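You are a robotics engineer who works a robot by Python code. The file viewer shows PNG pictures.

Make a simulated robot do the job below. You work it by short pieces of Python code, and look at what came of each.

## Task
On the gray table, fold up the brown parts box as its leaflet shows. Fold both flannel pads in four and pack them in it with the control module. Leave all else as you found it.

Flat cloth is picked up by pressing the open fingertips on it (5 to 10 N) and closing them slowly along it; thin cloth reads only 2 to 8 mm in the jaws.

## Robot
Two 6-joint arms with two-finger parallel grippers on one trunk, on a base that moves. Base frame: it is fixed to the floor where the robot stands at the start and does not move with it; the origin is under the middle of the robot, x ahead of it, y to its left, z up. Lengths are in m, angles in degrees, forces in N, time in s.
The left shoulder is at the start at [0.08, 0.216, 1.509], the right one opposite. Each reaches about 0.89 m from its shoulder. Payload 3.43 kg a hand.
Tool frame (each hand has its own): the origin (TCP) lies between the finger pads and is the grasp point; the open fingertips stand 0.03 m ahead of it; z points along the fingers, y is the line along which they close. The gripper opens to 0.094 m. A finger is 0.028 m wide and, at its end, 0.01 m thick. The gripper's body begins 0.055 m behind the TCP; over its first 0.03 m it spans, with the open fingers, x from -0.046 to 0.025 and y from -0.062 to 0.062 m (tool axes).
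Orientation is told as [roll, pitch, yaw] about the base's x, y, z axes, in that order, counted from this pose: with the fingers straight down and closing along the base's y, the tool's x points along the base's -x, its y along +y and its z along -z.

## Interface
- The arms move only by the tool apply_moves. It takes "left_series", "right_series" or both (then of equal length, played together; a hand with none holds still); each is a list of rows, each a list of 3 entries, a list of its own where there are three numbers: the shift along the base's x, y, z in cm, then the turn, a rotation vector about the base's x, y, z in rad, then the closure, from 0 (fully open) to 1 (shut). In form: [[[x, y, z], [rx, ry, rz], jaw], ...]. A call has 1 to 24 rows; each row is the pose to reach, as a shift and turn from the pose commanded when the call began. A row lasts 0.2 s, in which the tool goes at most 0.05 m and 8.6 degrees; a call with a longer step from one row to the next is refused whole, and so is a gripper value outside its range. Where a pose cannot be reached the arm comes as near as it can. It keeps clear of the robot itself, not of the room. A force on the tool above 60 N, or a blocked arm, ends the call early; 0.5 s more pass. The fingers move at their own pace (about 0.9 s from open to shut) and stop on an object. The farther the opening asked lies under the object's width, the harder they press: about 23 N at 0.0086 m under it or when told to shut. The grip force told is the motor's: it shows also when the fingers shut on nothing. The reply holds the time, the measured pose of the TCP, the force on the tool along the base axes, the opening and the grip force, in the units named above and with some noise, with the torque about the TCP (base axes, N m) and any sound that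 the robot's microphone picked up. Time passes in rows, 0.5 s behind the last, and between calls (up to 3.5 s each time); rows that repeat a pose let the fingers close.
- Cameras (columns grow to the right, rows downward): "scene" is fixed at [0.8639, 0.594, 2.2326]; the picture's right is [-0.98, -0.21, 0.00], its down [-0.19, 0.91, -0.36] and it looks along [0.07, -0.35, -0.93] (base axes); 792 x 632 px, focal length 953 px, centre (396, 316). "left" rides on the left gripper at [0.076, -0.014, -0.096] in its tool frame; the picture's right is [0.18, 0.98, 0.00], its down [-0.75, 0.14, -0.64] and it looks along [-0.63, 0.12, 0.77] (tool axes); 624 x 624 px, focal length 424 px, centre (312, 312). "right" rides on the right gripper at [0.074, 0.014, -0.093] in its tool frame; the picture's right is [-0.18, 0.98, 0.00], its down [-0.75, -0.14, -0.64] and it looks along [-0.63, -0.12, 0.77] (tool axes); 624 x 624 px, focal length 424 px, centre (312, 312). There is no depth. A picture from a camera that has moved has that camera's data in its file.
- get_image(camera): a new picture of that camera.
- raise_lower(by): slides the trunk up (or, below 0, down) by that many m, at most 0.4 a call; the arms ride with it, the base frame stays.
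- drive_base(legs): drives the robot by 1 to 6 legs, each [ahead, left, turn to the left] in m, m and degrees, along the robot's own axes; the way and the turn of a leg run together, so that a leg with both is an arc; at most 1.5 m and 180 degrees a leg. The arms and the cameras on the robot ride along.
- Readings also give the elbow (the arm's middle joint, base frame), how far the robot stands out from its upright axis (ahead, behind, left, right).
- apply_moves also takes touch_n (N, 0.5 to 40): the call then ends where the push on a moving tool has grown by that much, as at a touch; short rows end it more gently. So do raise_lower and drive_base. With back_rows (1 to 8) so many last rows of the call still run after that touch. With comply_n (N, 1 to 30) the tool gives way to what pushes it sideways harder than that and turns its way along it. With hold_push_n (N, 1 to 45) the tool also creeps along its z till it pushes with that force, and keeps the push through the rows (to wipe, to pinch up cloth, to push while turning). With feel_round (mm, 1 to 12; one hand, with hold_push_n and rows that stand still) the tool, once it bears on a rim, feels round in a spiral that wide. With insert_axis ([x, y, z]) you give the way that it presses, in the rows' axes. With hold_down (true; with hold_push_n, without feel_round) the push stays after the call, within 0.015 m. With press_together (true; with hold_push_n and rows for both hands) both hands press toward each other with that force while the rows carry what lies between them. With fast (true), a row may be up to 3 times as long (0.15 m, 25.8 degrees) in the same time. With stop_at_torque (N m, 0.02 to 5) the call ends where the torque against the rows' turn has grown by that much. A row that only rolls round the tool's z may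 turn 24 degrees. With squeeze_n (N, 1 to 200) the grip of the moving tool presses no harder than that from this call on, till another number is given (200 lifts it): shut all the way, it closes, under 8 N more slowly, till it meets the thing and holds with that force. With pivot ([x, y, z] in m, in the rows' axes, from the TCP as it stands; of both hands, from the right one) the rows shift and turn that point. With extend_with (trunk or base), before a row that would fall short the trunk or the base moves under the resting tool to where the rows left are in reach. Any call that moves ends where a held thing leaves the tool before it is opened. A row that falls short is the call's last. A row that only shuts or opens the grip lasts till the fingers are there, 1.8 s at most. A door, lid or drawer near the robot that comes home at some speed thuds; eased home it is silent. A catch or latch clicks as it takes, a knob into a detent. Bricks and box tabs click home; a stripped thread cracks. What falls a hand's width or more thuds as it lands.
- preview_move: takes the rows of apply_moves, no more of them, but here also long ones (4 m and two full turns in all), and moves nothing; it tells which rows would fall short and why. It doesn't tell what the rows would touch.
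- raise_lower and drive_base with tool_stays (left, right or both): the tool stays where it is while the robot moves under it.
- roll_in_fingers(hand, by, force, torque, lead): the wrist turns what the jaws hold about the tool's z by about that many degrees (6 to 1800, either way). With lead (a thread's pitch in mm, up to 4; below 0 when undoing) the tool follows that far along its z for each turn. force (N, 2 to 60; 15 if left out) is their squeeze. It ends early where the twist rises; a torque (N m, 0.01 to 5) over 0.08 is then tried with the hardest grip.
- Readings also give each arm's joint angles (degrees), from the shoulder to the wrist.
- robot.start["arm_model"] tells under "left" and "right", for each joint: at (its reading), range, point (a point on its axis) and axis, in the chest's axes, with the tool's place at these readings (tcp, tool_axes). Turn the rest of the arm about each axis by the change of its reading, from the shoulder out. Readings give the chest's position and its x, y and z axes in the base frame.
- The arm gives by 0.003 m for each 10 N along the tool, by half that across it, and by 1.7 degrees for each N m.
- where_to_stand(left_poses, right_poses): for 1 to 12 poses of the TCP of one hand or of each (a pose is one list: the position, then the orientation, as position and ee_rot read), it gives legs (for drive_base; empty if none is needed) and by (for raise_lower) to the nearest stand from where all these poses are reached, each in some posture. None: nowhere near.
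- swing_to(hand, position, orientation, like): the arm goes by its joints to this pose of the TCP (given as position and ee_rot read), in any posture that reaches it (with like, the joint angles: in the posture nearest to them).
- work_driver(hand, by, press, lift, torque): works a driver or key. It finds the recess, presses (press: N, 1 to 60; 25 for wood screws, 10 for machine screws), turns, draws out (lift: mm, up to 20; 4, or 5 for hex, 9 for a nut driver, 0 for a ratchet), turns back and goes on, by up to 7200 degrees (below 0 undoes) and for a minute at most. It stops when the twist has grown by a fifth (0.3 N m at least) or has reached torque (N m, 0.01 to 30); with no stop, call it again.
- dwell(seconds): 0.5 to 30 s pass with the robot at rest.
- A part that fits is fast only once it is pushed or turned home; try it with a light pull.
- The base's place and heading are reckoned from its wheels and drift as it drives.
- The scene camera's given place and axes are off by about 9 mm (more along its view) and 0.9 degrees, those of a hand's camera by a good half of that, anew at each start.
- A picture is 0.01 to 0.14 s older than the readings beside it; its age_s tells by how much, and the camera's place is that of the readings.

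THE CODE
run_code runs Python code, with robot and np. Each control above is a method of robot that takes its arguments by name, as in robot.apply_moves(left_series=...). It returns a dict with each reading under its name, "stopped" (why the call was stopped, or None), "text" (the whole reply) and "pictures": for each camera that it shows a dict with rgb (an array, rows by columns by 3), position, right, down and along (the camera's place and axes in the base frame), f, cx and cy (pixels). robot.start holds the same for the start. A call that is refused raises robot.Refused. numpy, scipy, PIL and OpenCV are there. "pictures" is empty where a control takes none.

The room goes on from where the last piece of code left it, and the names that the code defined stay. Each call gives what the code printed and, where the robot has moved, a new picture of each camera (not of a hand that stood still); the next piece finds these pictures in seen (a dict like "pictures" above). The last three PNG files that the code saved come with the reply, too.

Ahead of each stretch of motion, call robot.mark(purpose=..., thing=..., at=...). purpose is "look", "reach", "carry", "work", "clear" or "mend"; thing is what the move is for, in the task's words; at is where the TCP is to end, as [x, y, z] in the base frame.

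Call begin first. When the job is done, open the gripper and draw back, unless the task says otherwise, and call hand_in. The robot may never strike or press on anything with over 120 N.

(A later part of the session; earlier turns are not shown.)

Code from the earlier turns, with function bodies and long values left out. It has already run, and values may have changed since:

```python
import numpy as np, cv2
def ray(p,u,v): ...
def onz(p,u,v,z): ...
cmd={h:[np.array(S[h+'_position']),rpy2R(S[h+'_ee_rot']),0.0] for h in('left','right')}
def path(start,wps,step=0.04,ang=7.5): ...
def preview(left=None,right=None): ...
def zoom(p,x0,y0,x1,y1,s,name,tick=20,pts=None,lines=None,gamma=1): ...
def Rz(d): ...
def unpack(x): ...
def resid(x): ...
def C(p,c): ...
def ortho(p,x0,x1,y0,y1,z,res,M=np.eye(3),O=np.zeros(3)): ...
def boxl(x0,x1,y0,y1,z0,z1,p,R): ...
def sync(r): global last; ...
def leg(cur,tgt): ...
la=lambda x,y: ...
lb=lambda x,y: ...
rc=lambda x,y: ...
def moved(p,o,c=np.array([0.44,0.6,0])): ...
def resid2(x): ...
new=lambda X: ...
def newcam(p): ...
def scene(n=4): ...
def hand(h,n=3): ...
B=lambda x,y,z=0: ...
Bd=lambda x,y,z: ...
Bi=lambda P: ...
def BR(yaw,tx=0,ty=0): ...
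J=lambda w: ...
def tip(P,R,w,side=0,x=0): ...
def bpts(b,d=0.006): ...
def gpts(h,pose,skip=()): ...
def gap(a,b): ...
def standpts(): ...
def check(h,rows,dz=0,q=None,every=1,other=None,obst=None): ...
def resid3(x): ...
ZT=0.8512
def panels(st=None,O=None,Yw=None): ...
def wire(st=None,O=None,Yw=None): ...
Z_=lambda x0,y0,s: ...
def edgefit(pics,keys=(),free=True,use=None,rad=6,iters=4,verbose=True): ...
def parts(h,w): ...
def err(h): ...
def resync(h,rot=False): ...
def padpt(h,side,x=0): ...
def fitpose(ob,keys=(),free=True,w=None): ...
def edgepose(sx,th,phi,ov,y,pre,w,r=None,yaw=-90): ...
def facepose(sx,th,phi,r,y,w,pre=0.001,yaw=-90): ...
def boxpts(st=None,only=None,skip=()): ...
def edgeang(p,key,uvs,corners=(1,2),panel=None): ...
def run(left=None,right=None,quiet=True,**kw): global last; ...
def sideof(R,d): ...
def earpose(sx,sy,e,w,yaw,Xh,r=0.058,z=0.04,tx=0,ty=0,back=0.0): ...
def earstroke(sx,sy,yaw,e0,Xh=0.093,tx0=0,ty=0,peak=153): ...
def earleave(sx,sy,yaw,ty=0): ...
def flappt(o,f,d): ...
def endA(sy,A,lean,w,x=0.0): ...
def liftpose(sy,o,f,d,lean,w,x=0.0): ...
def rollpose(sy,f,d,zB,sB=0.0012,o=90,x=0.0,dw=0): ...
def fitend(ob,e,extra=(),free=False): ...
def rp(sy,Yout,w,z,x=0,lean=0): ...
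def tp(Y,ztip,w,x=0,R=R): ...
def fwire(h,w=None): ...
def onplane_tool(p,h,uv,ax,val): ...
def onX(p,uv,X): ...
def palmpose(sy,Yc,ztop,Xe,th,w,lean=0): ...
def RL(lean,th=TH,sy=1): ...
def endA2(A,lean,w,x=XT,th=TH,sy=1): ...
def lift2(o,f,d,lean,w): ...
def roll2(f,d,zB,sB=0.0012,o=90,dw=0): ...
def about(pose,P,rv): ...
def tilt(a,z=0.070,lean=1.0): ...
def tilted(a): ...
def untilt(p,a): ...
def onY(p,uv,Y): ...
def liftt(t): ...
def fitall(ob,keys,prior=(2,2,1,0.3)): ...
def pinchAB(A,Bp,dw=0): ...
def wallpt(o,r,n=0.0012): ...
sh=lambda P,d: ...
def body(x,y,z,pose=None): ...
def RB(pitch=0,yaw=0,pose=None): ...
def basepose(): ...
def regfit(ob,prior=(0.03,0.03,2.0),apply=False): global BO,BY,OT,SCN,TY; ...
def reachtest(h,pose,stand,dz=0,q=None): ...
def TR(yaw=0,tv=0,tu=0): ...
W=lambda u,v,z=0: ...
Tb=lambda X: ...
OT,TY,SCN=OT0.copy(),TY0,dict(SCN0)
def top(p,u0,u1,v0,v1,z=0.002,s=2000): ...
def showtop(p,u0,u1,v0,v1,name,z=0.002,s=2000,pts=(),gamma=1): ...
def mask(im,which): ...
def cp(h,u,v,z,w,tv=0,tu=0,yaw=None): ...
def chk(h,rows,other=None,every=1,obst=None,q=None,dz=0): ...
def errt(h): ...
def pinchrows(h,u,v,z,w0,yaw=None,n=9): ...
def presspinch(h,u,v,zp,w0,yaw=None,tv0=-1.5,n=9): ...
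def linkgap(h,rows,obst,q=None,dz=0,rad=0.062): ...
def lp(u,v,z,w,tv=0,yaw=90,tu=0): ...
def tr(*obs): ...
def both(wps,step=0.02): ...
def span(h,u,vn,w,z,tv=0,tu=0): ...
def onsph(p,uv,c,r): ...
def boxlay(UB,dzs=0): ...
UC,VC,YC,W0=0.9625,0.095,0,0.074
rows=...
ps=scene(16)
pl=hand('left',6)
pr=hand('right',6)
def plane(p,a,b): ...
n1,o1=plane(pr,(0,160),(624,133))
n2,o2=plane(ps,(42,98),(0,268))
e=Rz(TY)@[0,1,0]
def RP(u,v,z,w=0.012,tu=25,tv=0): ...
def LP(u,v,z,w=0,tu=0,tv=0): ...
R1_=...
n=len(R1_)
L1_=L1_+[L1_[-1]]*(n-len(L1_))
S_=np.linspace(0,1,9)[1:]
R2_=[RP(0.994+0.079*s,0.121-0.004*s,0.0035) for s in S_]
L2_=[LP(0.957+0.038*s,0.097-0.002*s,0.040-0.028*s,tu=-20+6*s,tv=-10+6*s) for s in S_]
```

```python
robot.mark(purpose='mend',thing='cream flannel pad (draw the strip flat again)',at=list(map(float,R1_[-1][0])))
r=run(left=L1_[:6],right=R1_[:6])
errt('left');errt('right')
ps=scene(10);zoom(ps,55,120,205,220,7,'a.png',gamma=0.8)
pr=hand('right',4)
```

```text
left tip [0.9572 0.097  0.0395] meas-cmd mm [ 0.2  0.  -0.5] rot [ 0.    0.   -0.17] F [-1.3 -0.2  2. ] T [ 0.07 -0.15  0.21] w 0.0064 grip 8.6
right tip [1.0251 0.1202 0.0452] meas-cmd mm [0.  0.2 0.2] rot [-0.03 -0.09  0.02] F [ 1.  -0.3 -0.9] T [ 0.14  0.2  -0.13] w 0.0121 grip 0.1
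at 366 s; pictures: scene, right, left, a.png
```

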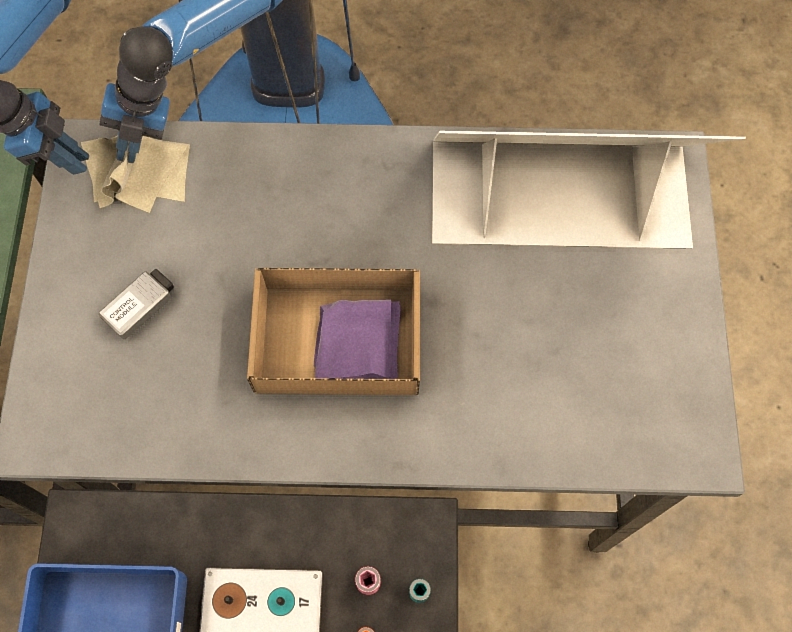

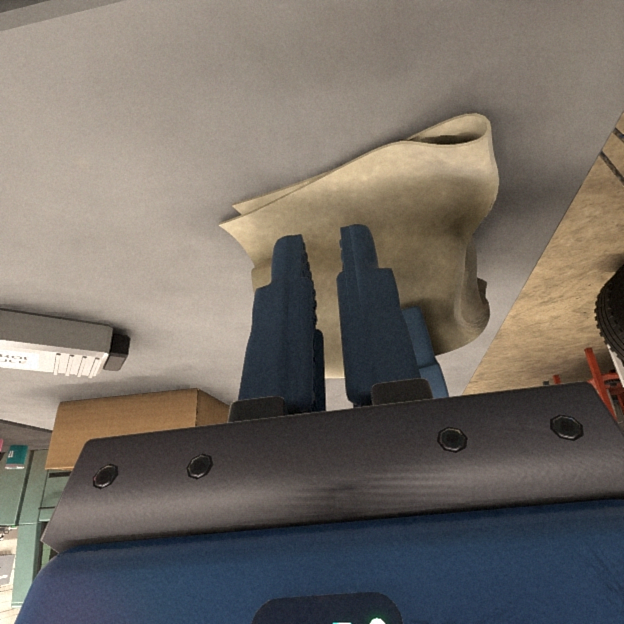

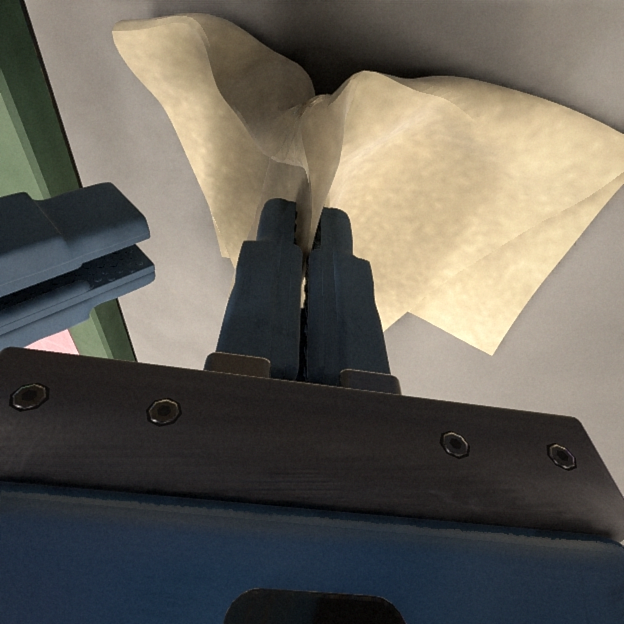

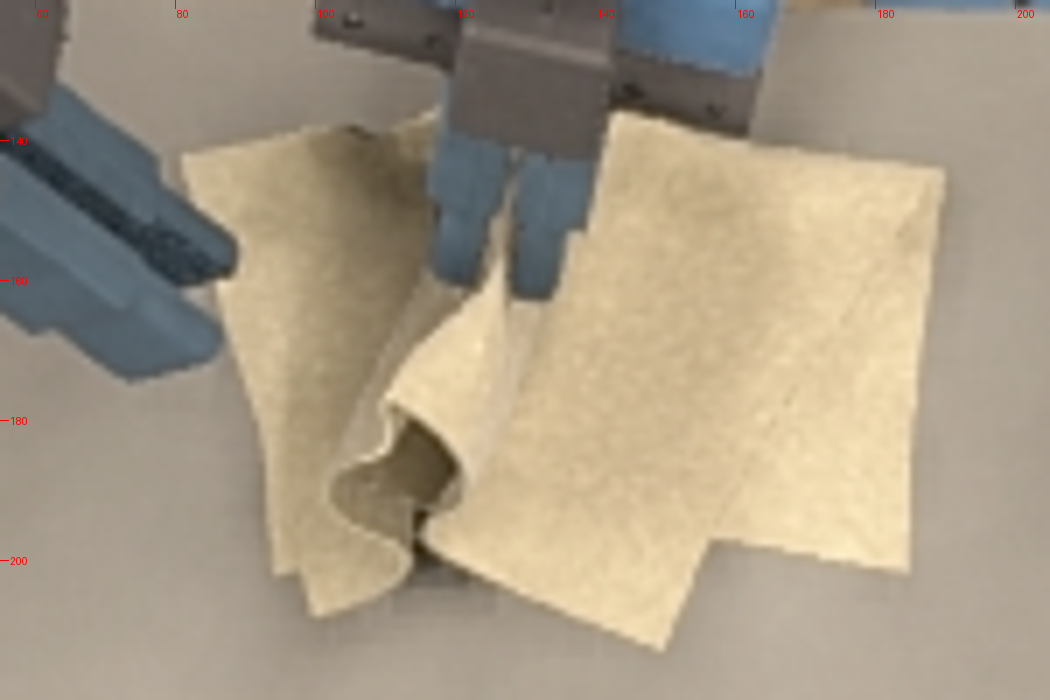

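```python
rows=[RP(1.011,0.118,0.028),RP(0.999,0.117,0.015),RP(0.992,0.117,0.009),RP(0.9905,0.117,0.005),RP(0.9905,0.117,0.0035)]
r=run(right=rows)
errt('right');errt('left')
ps=scene(10);zoom(ps,55,120,205,220,7,'a.png',gamma=0.8)
```

```text
right tip [0.9904 0.1172 0.0068] meas-cmd mm [-0.2  0.2  3.4] rot [ 0.09 -0.3   0.14] F [ 1.6 -1.5  6.8] T [ 0.06  0.46 -0.1 ] w 0.0121 grip 0.0
left tip [0.9568 0.0961 0.04  ] meas-cmd mm [-0.2 -0.9 -0. ] rot [ 0.1   0.   -0.17] F [-1.4 -0.3  2.1] T [ 0.09 -0.15  0.21] w 0.0064 grip 8.1
at 367 s; pictures: scene, right, a.png
```

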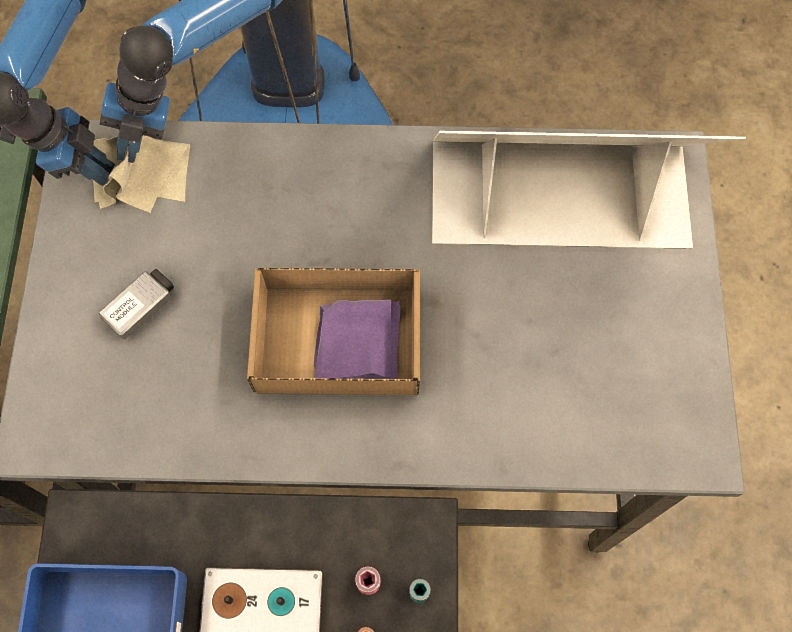

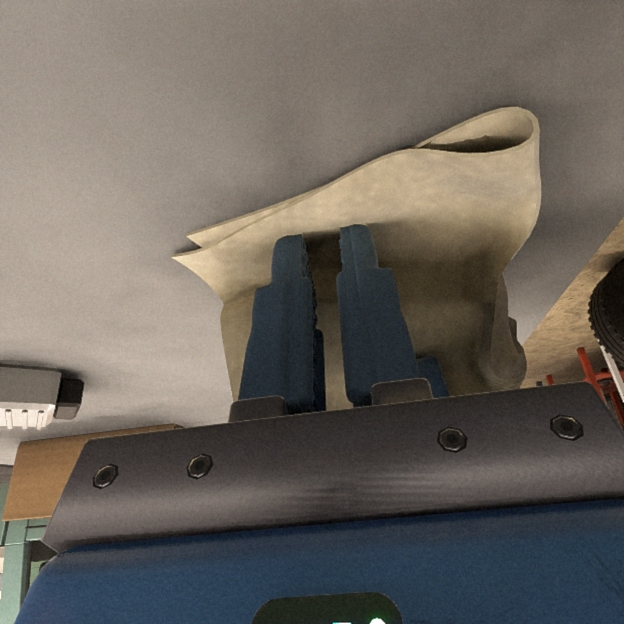

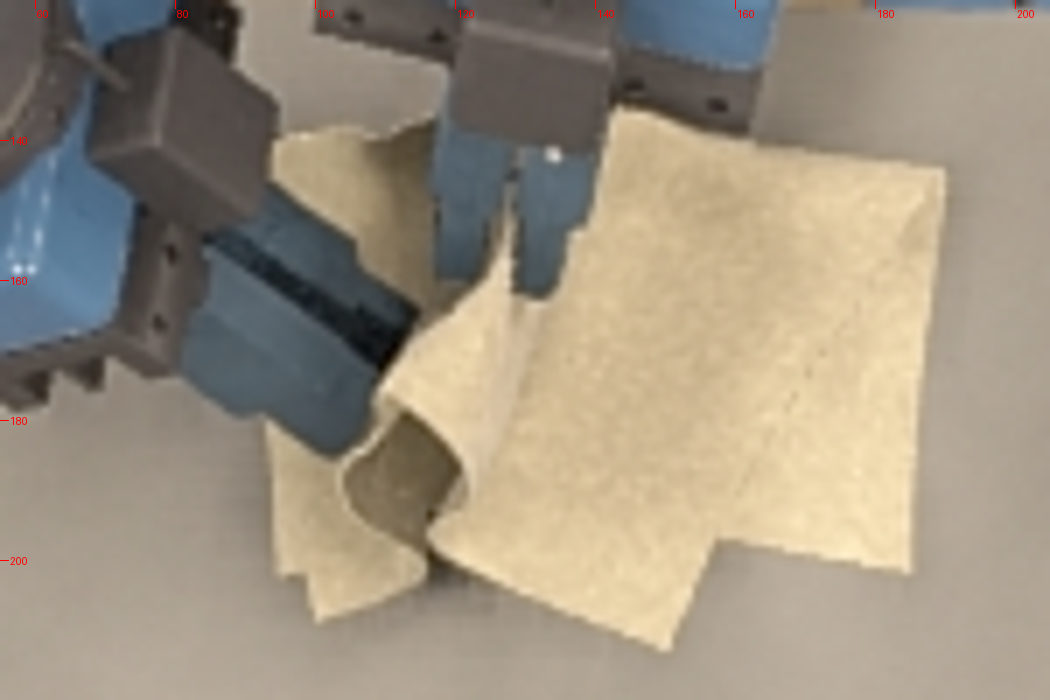

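```python
def RD(u,v,z,a,w=0.012):
    R=Rz(a)@TR(90,0,25);return tip(W(u,v,z)+Rz(TY)@Rz(a)@[-0.0127,0,0],R,w)
R2_=[RD(1.0032+0.069*s,0.117,0.004,-18*s) for s in S_]
L2_=[LP(0.957+0.038*s,0.097-0.002*s,0.040-0.028*s**1.3,tu=-20+6*s,tv=-10+6*s) for s in S_]
chk('right',R2_,other=L2_,every=2)
r=run(left=L2_,right=R2_)
errt('right');errt('left')
ps=scene(10);zoom(ps,35,120,205,220,6,'a.png',gamma=0.8)
```

```text
0 [0.999 0.117 0.004] q[  12.    8.   89.   25. -100.  -95.] e0.000 stand0.524 low-0.002 other(0.025, 'blk', 'body')
2 [1.016 0.118 0.004] q[  14.    8.   89.   25. -100.  -94.] e0.000 stand0.54 low-0.002 other(0.026, 'blk', 'body')
4 [1.034 0.119 0.004] q[ 17.   7.  90.  25. -99. -92.] e0.000 stand0.557 low-0.002 other(0.026, 'blk', 'body')
6 [1.051 0.12  0.004] q[ 19.   7.  90.  25. -98. -90.] e0.000 stand0.573 low-0.002 other(0.026, 'blk', 'body')
7 [1.06  0.121 0.004] q[ 20.   7.  90.  25. -98. -89.] e0.000 stand0.582 low-0.002 other(0.027, 'blk', 'body')
right tip [1.0586 0.1209 0.007 ] meas-cmd mm [-1.4 -0.1  2.9] rot [0.18 0.26 0.04] F [-2.7  0.4  7.7] T [-0.1   0.49  0.05] w 0.0122 grip 0.3
left tip [0.9957 0.0943 0.0124] meas-cmd mm [ 0.6 -0.7  0.4] rot [-0.06 -0.18 -0.02] F [0.9 0.  3.3] T [-0.07 -0.16  0.09] w 0.0064 grip 8.4
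at 369 s; pictures: scene, right, left, a.png
```

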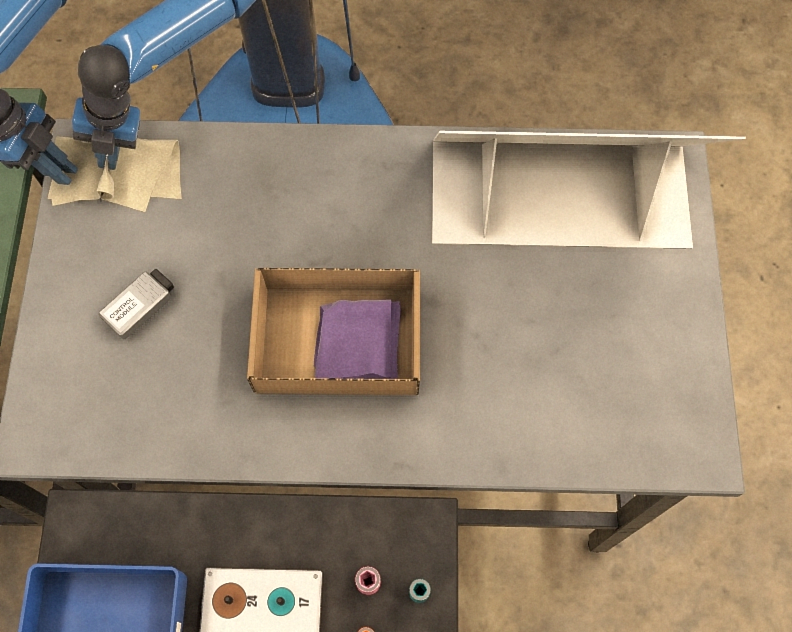

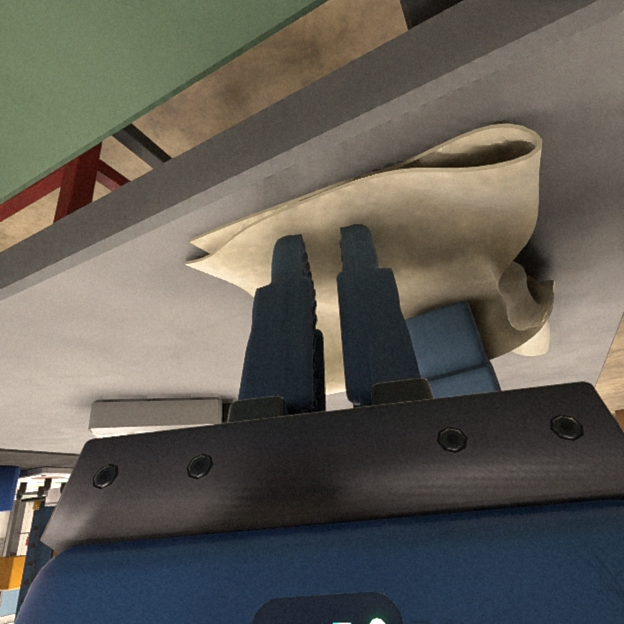

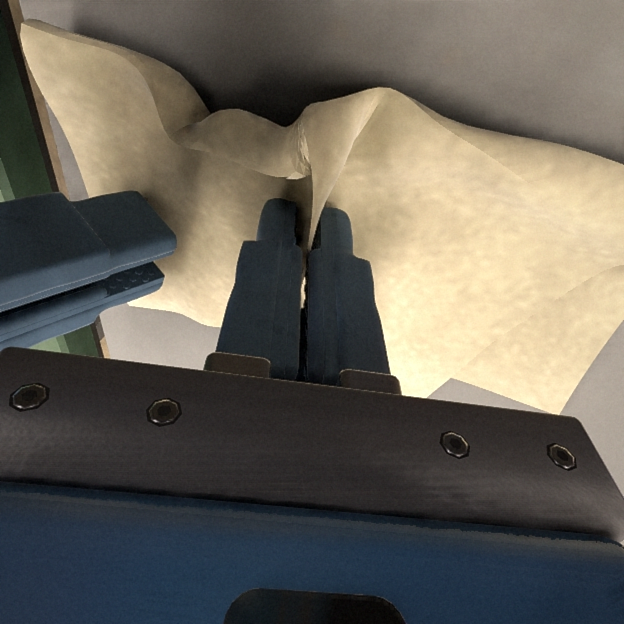

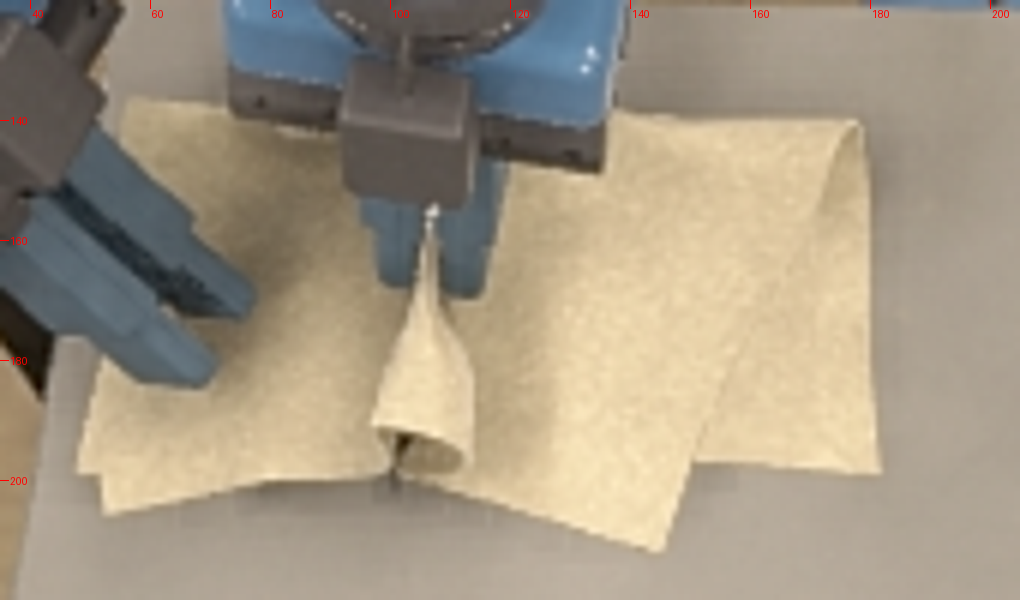

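```python
for nm,uv in (('low far +u',(48,198.5)),('up far +u',(52,205.5)),('low far -u',(182,199)),('up far -u',(145.5,211.5)),('fold +u',(56,136.5)),('fold -u',(178,140))):
    print(nm,Tb(onz(ps,*uv,ZT+0.003)).round(3))
rows=[LP(0.994,0.095,0.012,0.010,tu=-14,tv=-4),LP(0.992,0.095,0.016,0.018,tu=-14,tv=-4),LP(0.987,0.095,0.034,0.018,tu=-13,tv=-4),LP(0.978,0.097,0.052,0.016,tu=-11,tv=-3),LP(0.955,0.106,0.052,0.010,tu=-8,tv=-2),LP(0.936,0.115,0.036,0.004,tu=-4,tv=-1),LP(0.929,0.118,0.018,0.004,tu=-1),LP(0.928,0.118,0.007,0.004),LP(0.928,0.118,0.002,0.004),LP(0.928,0.118,-0.0003,0.004),LP(0.928,0.118,-0.0006,0.004)]
chk('left',rows,other=tuple(cmd['right']),every=3)
robot.mark(purpose='mend',thing='cream flannel pad (draw the strip flat again)',at=list(map(float,rows[-1][0])))
r=run(left=rows)
errt('left');errt('right')
ps=scene(10);zoom(ps,35,120,205,220,6,'a.png',gamma=0.8)
```

```text
low far +u [1.087 0.154 0.003]
up far +u [1.078 0.167 0.003]
low far -u [0.867 0.15  0.003]
up far -u [0.924 0.175 0.003]
fold +u [1.092 0.036 0.003]
fold -u [0.886 0.038 0.003]
0 [0.994 0.095 0.012] q[-44.  25.  68.   7. -81.  44.] e0.000 stand0.429 low0.007 other(0.028, 'body', 'blk')
3 [0.978 0.097 0.052] q[-43.  26.  75.   6. -91.  44.] e0.000 stand0.43 low0.048 other(0.052, 'body', 'blk')
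6 [0.929 0.118 0.018] q[-40.  29.  64.   1. -93.  40.] e0.000 stand0.409 low0.018 other(0.073, 'body', 'blk')
9 [ 0.928  0.118 -0.   ] q[-40.  30.  60.   0. -90.  40.] e0.000 stand0.411 low-0.000 other(0.072, 'body', 'blk')
10 [ 0.928  0.118 -0.001] q[-40.  30.  60.   0. -90.  40.] e0.000 stand0.411 low-0.001 other(0.072, 'body', 'blk')
left tip [0.9274 0.1171 0.0014] meas-cmd mm [-0.6 -1.   2. ] rot [0.2  0.   0.08] F [0.5 1.3 5.7] T [-0.07  0.24  0.28] w 0.0034 grip 0.0
right tip [1.0596 0.1211 0.0069] meas-cmd mm [-0.6  0.1  2.9] rot [ 0.29  0.01 -0.05] F [0.2 0.8 6.8] T [-0.12  0.38  0.04] w 0.0121 grip 0.0
at 372 s; pictures: scene, left, a.png
```

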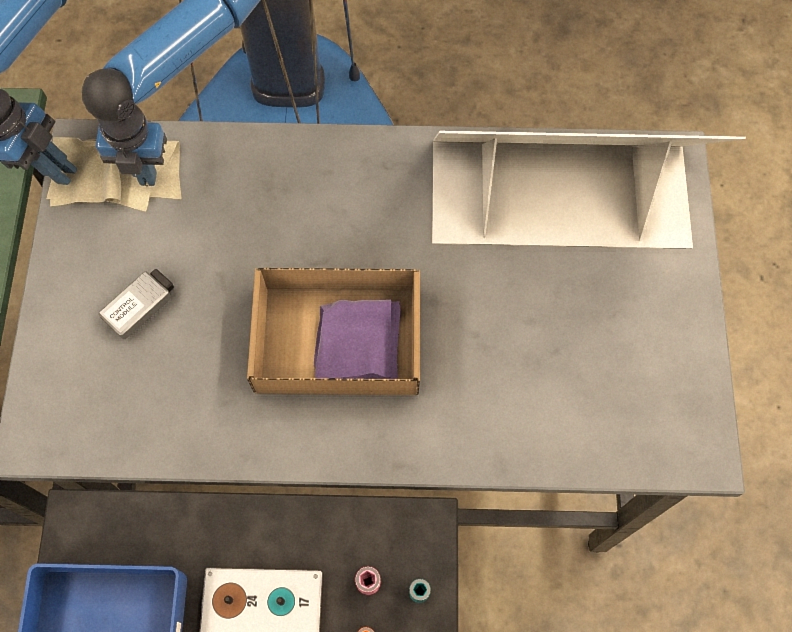

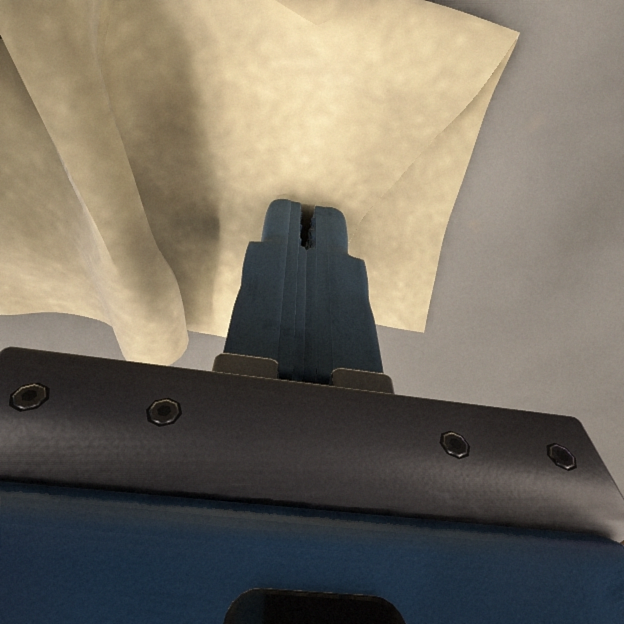

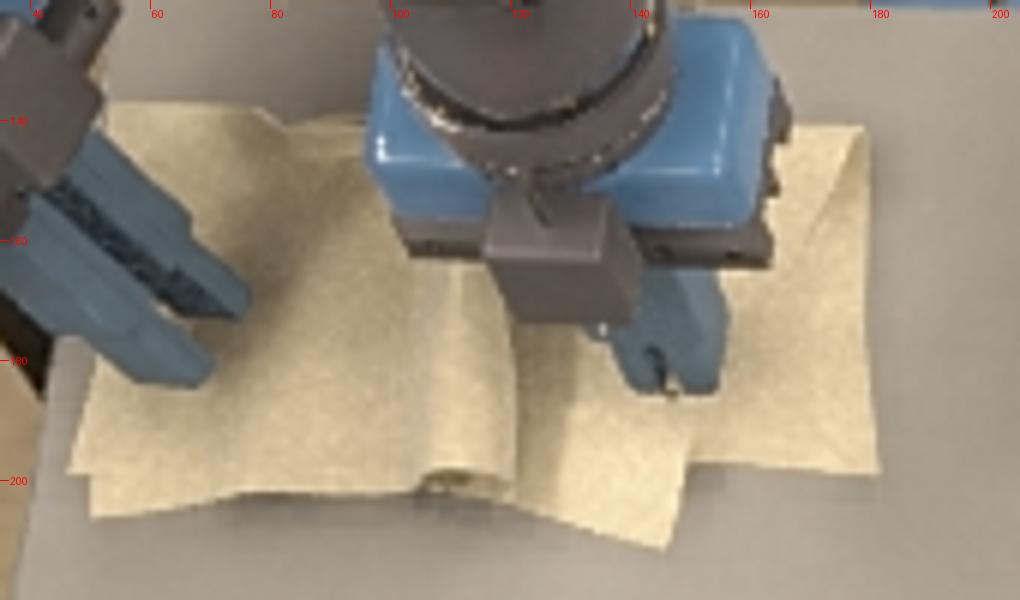

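```python
rows=[lp(0.928+du,0.118+dv,-0.0006,0.004,yaw=a) for du,dv,a in ((-0.009,0,0.5),(-0.018,-0.001,1.5),(-0.027,-0.002,3),(-0.035,-0.005,6),(-0.043,-0.009,9),(-0.051,-0.013,12),(-0.058,-0.016,14.5),(-0.065,-0.019,17))]
r=run(left=rows)
errt('left');errt('right')
ps=scene(10);zoom(ps,35,120,225,220,5.5,'a.png',gamma=1)
```

```text
left tip [0.8638 0.0991 0.0017] meas-cmd mm [0.5 0.  2.3] rot [ 0.05 -0.51 -0.22] F [2.2 1.8 6.3] T [ 0.01  0.04 -0.1 ] w 0.0036 grip 0.0
right tip [1.0594 0.1211 0.0069] meas-cmd mm [-0.7  0.1  2.9] rot [ 0.2   0.04 -0.01] F [0.2 0.6 7. ] T [-0.13  0.37  0.04] w 0.012 grip 0.1
at 374 s; pictures: scene, left, a.png
```

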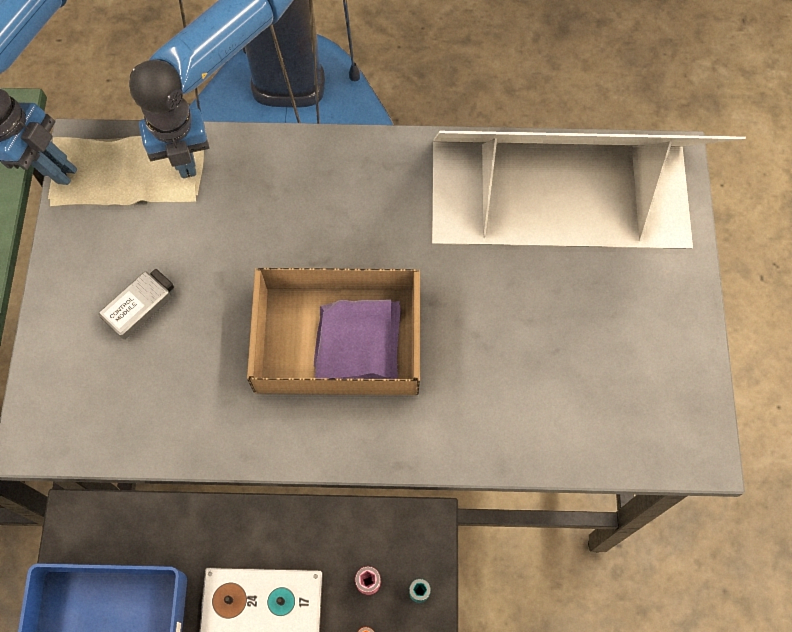

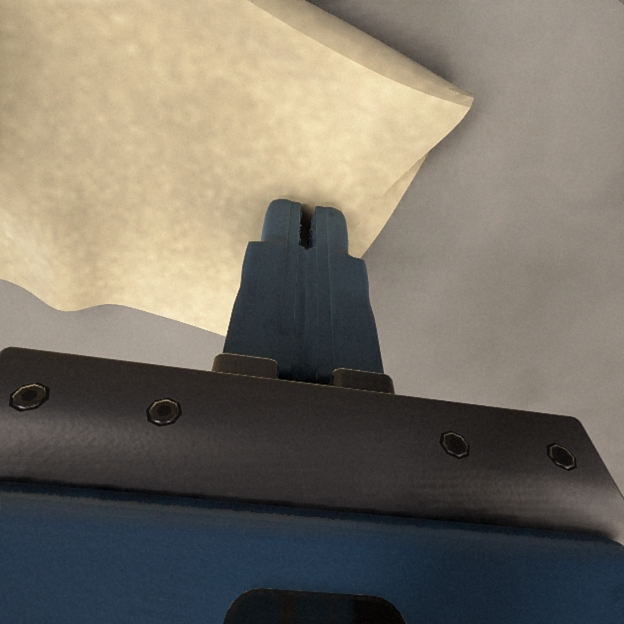

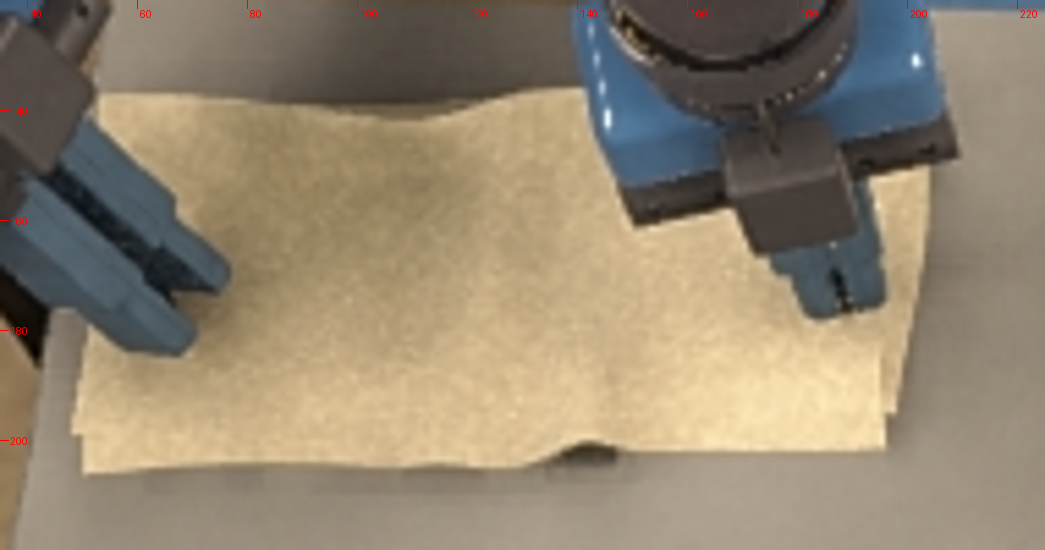

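```python
UC,VC,YC,W0=0.968,0.093,0,0.076
L_=[lp(0.863+du,0.099,z,0.004,yaw=17) for du,z in ((0.005,-0.0004),(0.011,-0.0003),(0.013,0.0),(0.013,0.007),(0.016,0.022))]
L_+=path(L_[-1],[lp(0.92,0.096,0.045,0.045,yaw=8),lp(UC-0.006,VC,0.042,W0,yaw=1),lp(UC,VC,0.028,W0,yaw=YC)],step=0.024)
R_=[RD(1.0722,0.117,z,-18) for z in (0.004,0.004,0.004,0.012)]+[RD(1.08,0.116,0.035,-17)]
R_+=path(R_[-1],[RP(1.105,0.112,0.095,0.012,tu=18,tv=-14),lp(1.15,0.10,0.15,0.012,tv=-25,yaw=90,tu=4)],step=0.034)
print(len(L_),len(R_));chk('left',L_,other=R_,every=2);preview(left=L_+[L_[-1]]*max(0,len(R_)-len(L_)),right=R_+[R_[-1]]*max(0,len(L_)-len(R_)))
robot.mark(purpose='reach',thing='cream flannel pad (second fold)',at=list(map(float,lp(UC,VC,0,W0,yaw=0)[0])))
r=run(left=L_,right=R_)
errt('left')
ps=scene(10);showtop(ps,0.80,1.13,0.0,0.2,'a.png',z=0.003,s=3000)
```

```text
10 11
0 [ 0.868  0.099 -0.   ] q[-36.  20.  76.   0. -96.  53.] e0.000 stand0.346 low-0.000 other(0.128, 'body', 'blk')
2 [0.876 0.099 0.   ] q[-37.  21.  74.   0. -95.  54.] e0.000 stand0.354 low0.000 other(0.12, 'body', 'blk')
4 [0.879 0.099 0.022] q[-37.  21.  78.   0. -99.  54.] e0.000 stand0.357 low0.022 other(0.125, 'body', 'blk')
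6 [0.92  0.096 0.045] q[ -41.   26.   75.    0. -101.   49.] e0.000 stand0.4 low0.045 other(0.104, 'body', 'blk')
8 [0.962 0.093 0.042] q[-45.  30.  67.   0. -97.  46.] e0.000 stand0.443 low0.042 other(0.081, 'body', 'blk')
9 [0.968 0.093 0.028] q[-45.  31.  63.   0. -94.  45.] e0.000 stand0.449 low0.028 other(0.091, 'body', 'blk')
every row is in reach
left tip [0.9679 0.0922 0.0281] meas-cmd mm [-0.2 -0.7  0.1] rot [-0.2  -0.3  -0.02] F [-0.4 -0.2  1.3] T [ 0.23  0.03 -0.03] w 0.0761 grip 0.0
at 377 s; pictures: scene, right, left, a.png
```

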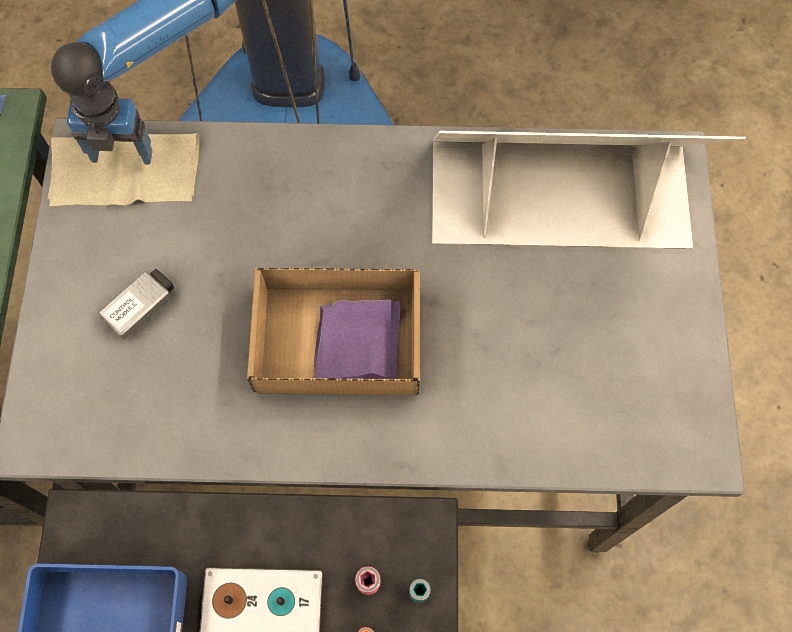

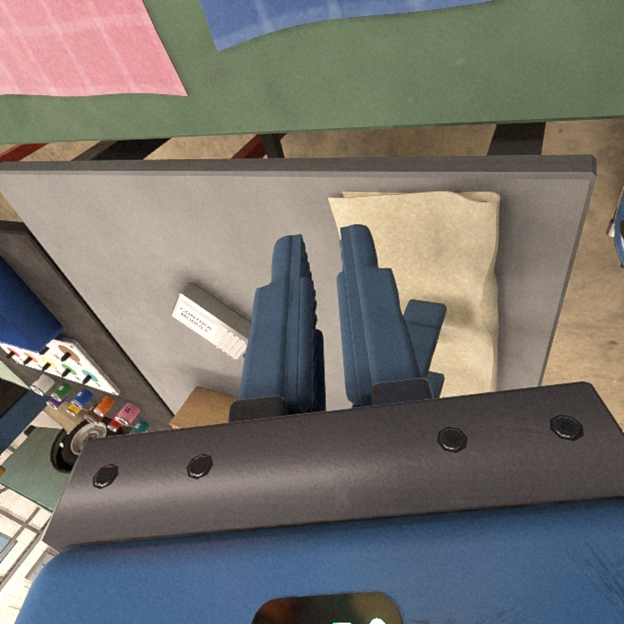

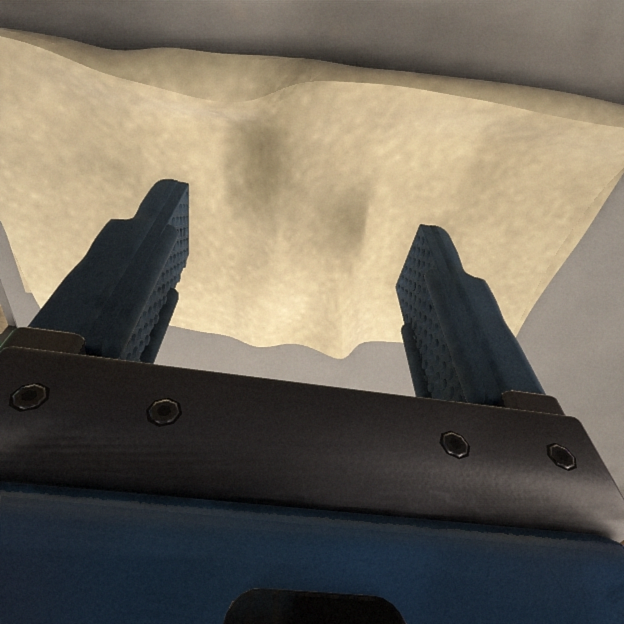

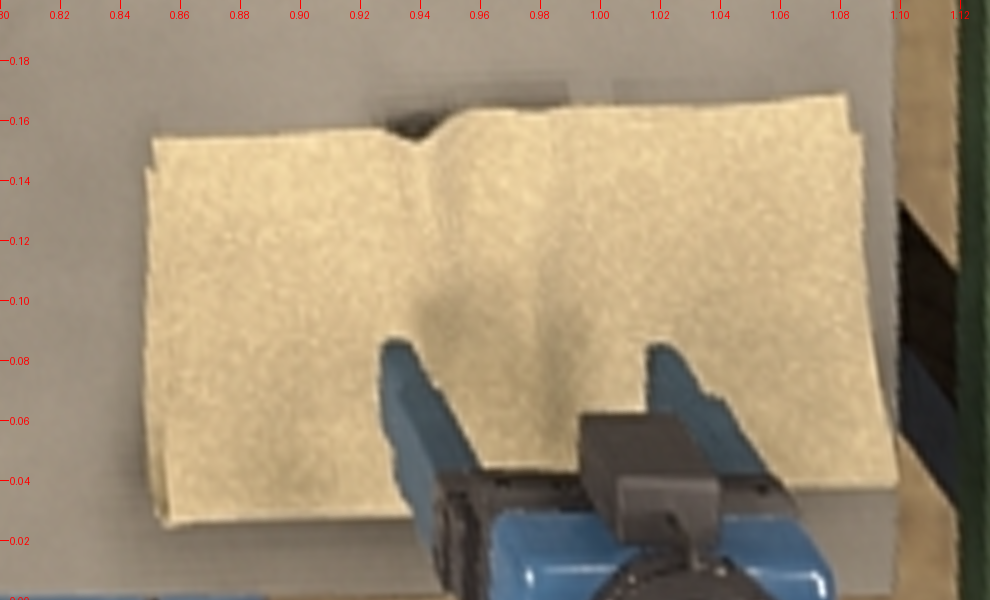

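```python
UC,VC,YC=0.968,0.091,3
rows=[lp(UC,VC,z,W0,yaw=a) for z,a in ((0.015,2),(0.006,3),(0.001,3),(-0.0016,3),(-0.0025,3),(-0.0025,3))]
r=run(left=rows);errt('left')
robot.mark(purpose='work',thing='cream flannel pad (pinch both layers, second fold)',at=list(map(float,rows[-1][0])))
rows=[lp(UC,VC,-0.0025,w,yaw=YC) for w in (0.071,0.066,0.061,0.056,0.051)]
r=run(left=rows);errt('left')
ps=scene(10);showtop(ps,0.80,1.13,0.0,0.2,'a.png',z=0.003,s=3000)
```

```text
left tip [0.9677 0.0905 0.001 ] meas-cmd mm [-0.3 -0.5  3.5] rot [ 0.    0.   -0.32] F [-1.8 -0.9  9.9] T [-0.02  0.1  -0.04] w 0.0762 grip 0.0
left tip [0.9681 0.0908 0.0011] meas-cmd mm [ 0.1 -0.3  3.6] rot [ 0.3  -0.08 -0.02] F [-1.2  1.   8.1] T [0.01 0.07 0.  ] w 0.0513 grip 0.7
at 381 s; pictures: scene, left, a.png
```

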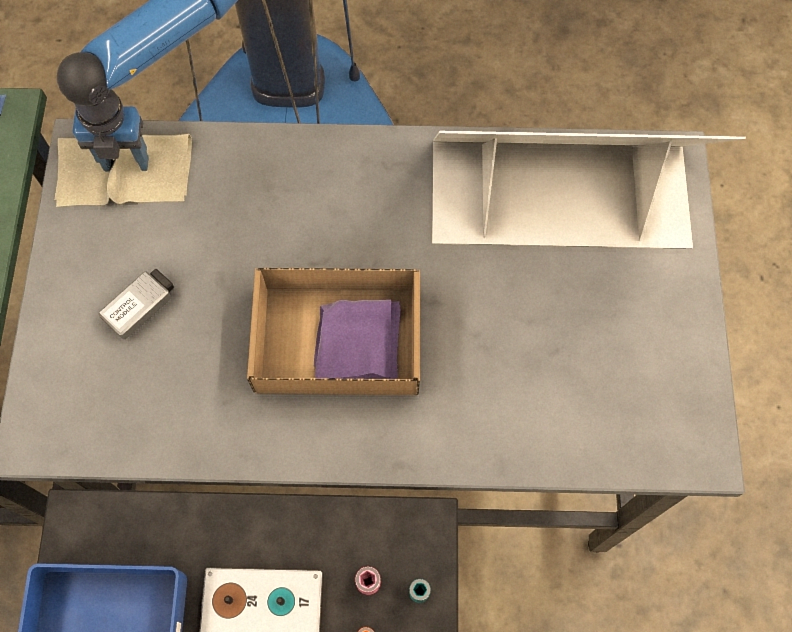

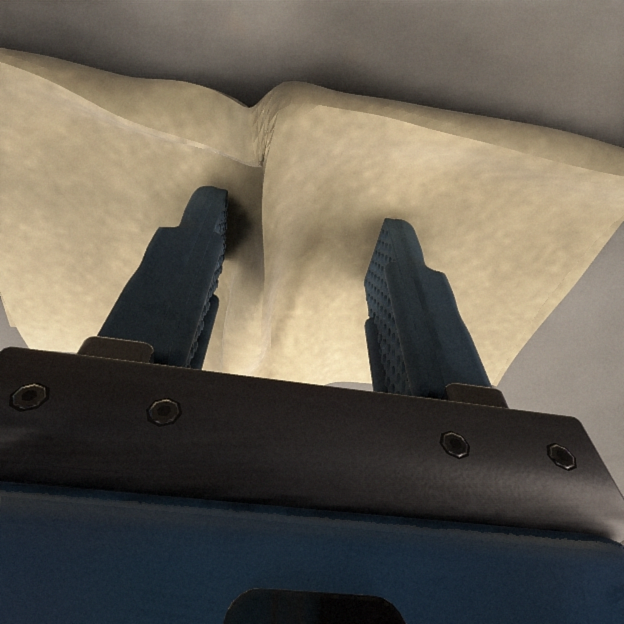

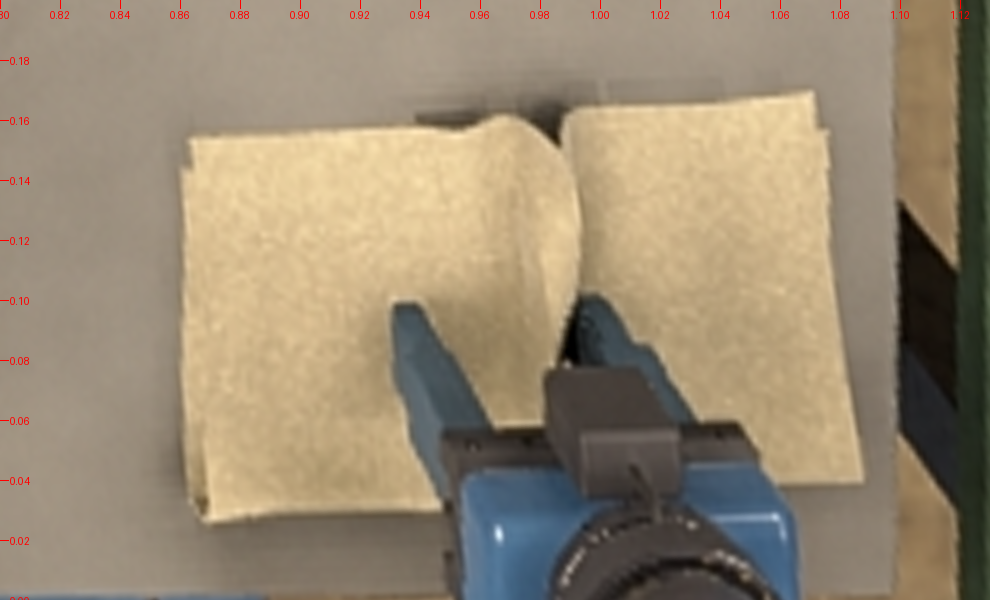

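```python
rows=[lp(UC,VC,-0.0025,w,yaw=YC) for w in (0.046,0.0405,0.035,0.0295,0.024)]
r=run(left=rows);errt('left')
ps=scene(10);showtop(ps,0.80,1.13,0.0,0.2,'a.png',z=0.003,s=3000)
```

```text
left tip [0.9685 0.0912 0.001 ] meas-cmd mm [0.4 0.1 3.5] rot [ 0.11 -0.19 -0.02] F [-0.9  1.   8.1] T [-0.03  0.09  0.03] w 0.0237 grip 1.0
at 383 s; pictures: scene, left, a.png
```

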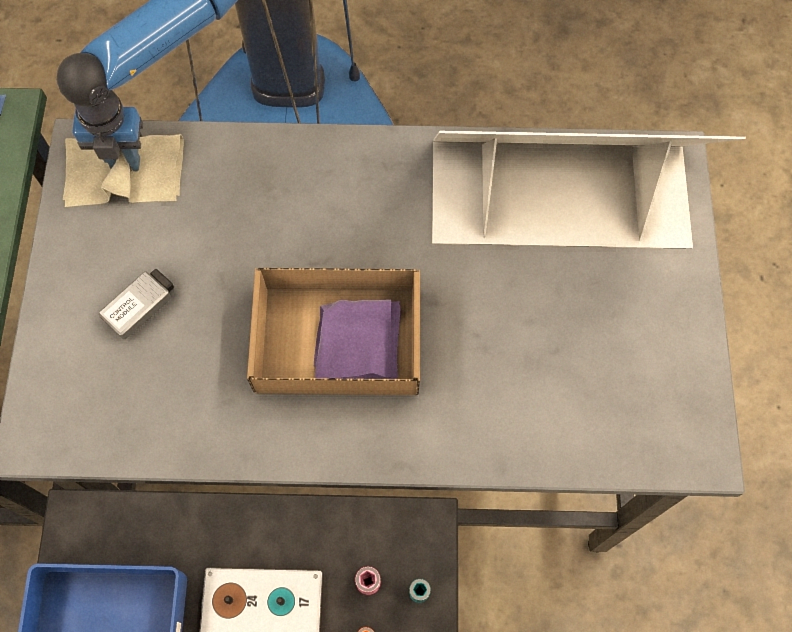

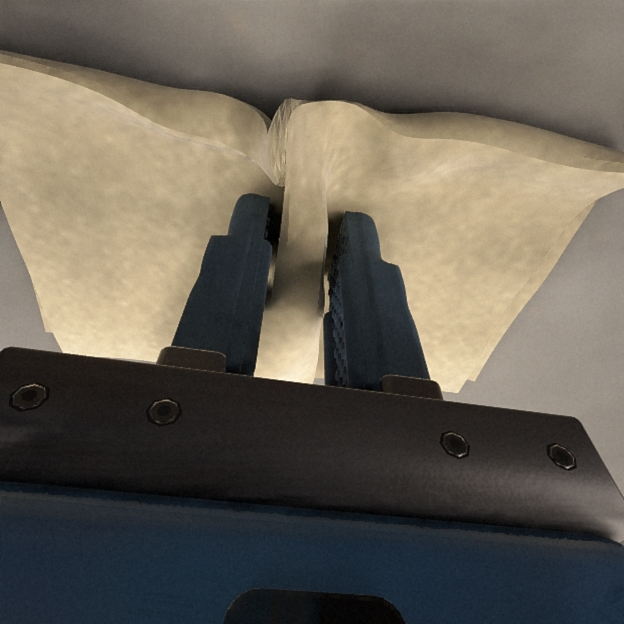

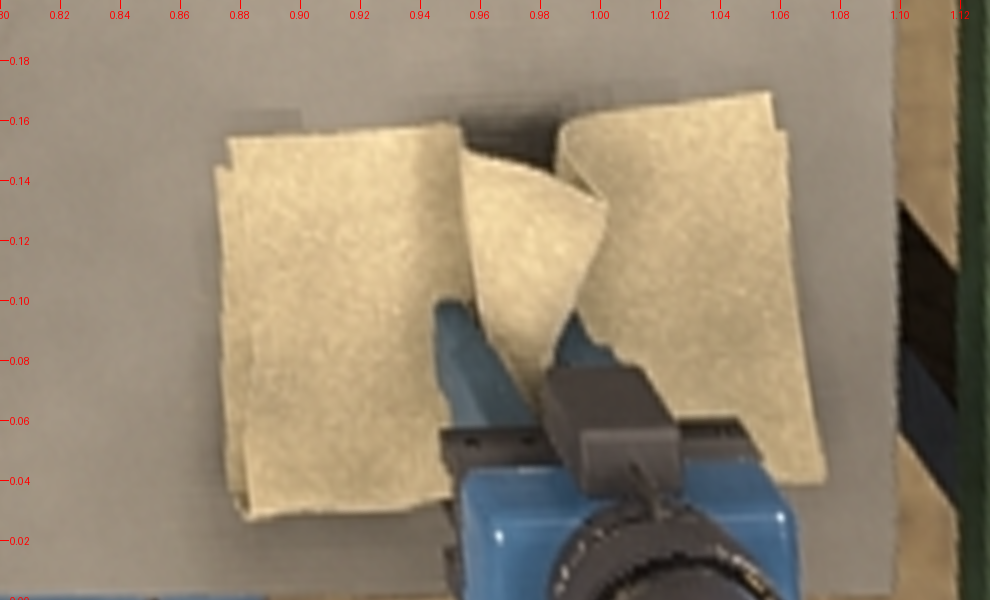

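```python
rows=[lp(UC,VC,z,w,yaw=YC) for w,z in((0.019,-0.0025),(0.014,-0.0023),(0.009,-0.002),(0.004,-0.0014),(0,-0.0006),(0,0.0004),(0,0.0014),(0,0.0026),(0,0.005),(0,0.008),(0,0.013),(0,0.019),(0,0.025))]
r=run(left=rows);errt('left')
ps=scene(14);zoom(ps,55,120,205,220,7,'a.png',gamma=0.8)
```

```text
left tip [0.967  0.0907 0.0247] meas-cmd mm [-1.  -0.3 -0.3] rot [ 0.11 -0.09 -0.02] F [-0.  -0.2  0.5] T [ 0.11  0.11 -0.11] w 0.0123 grip 22.8
at 387 s; pictures: scene, left, a.png
```

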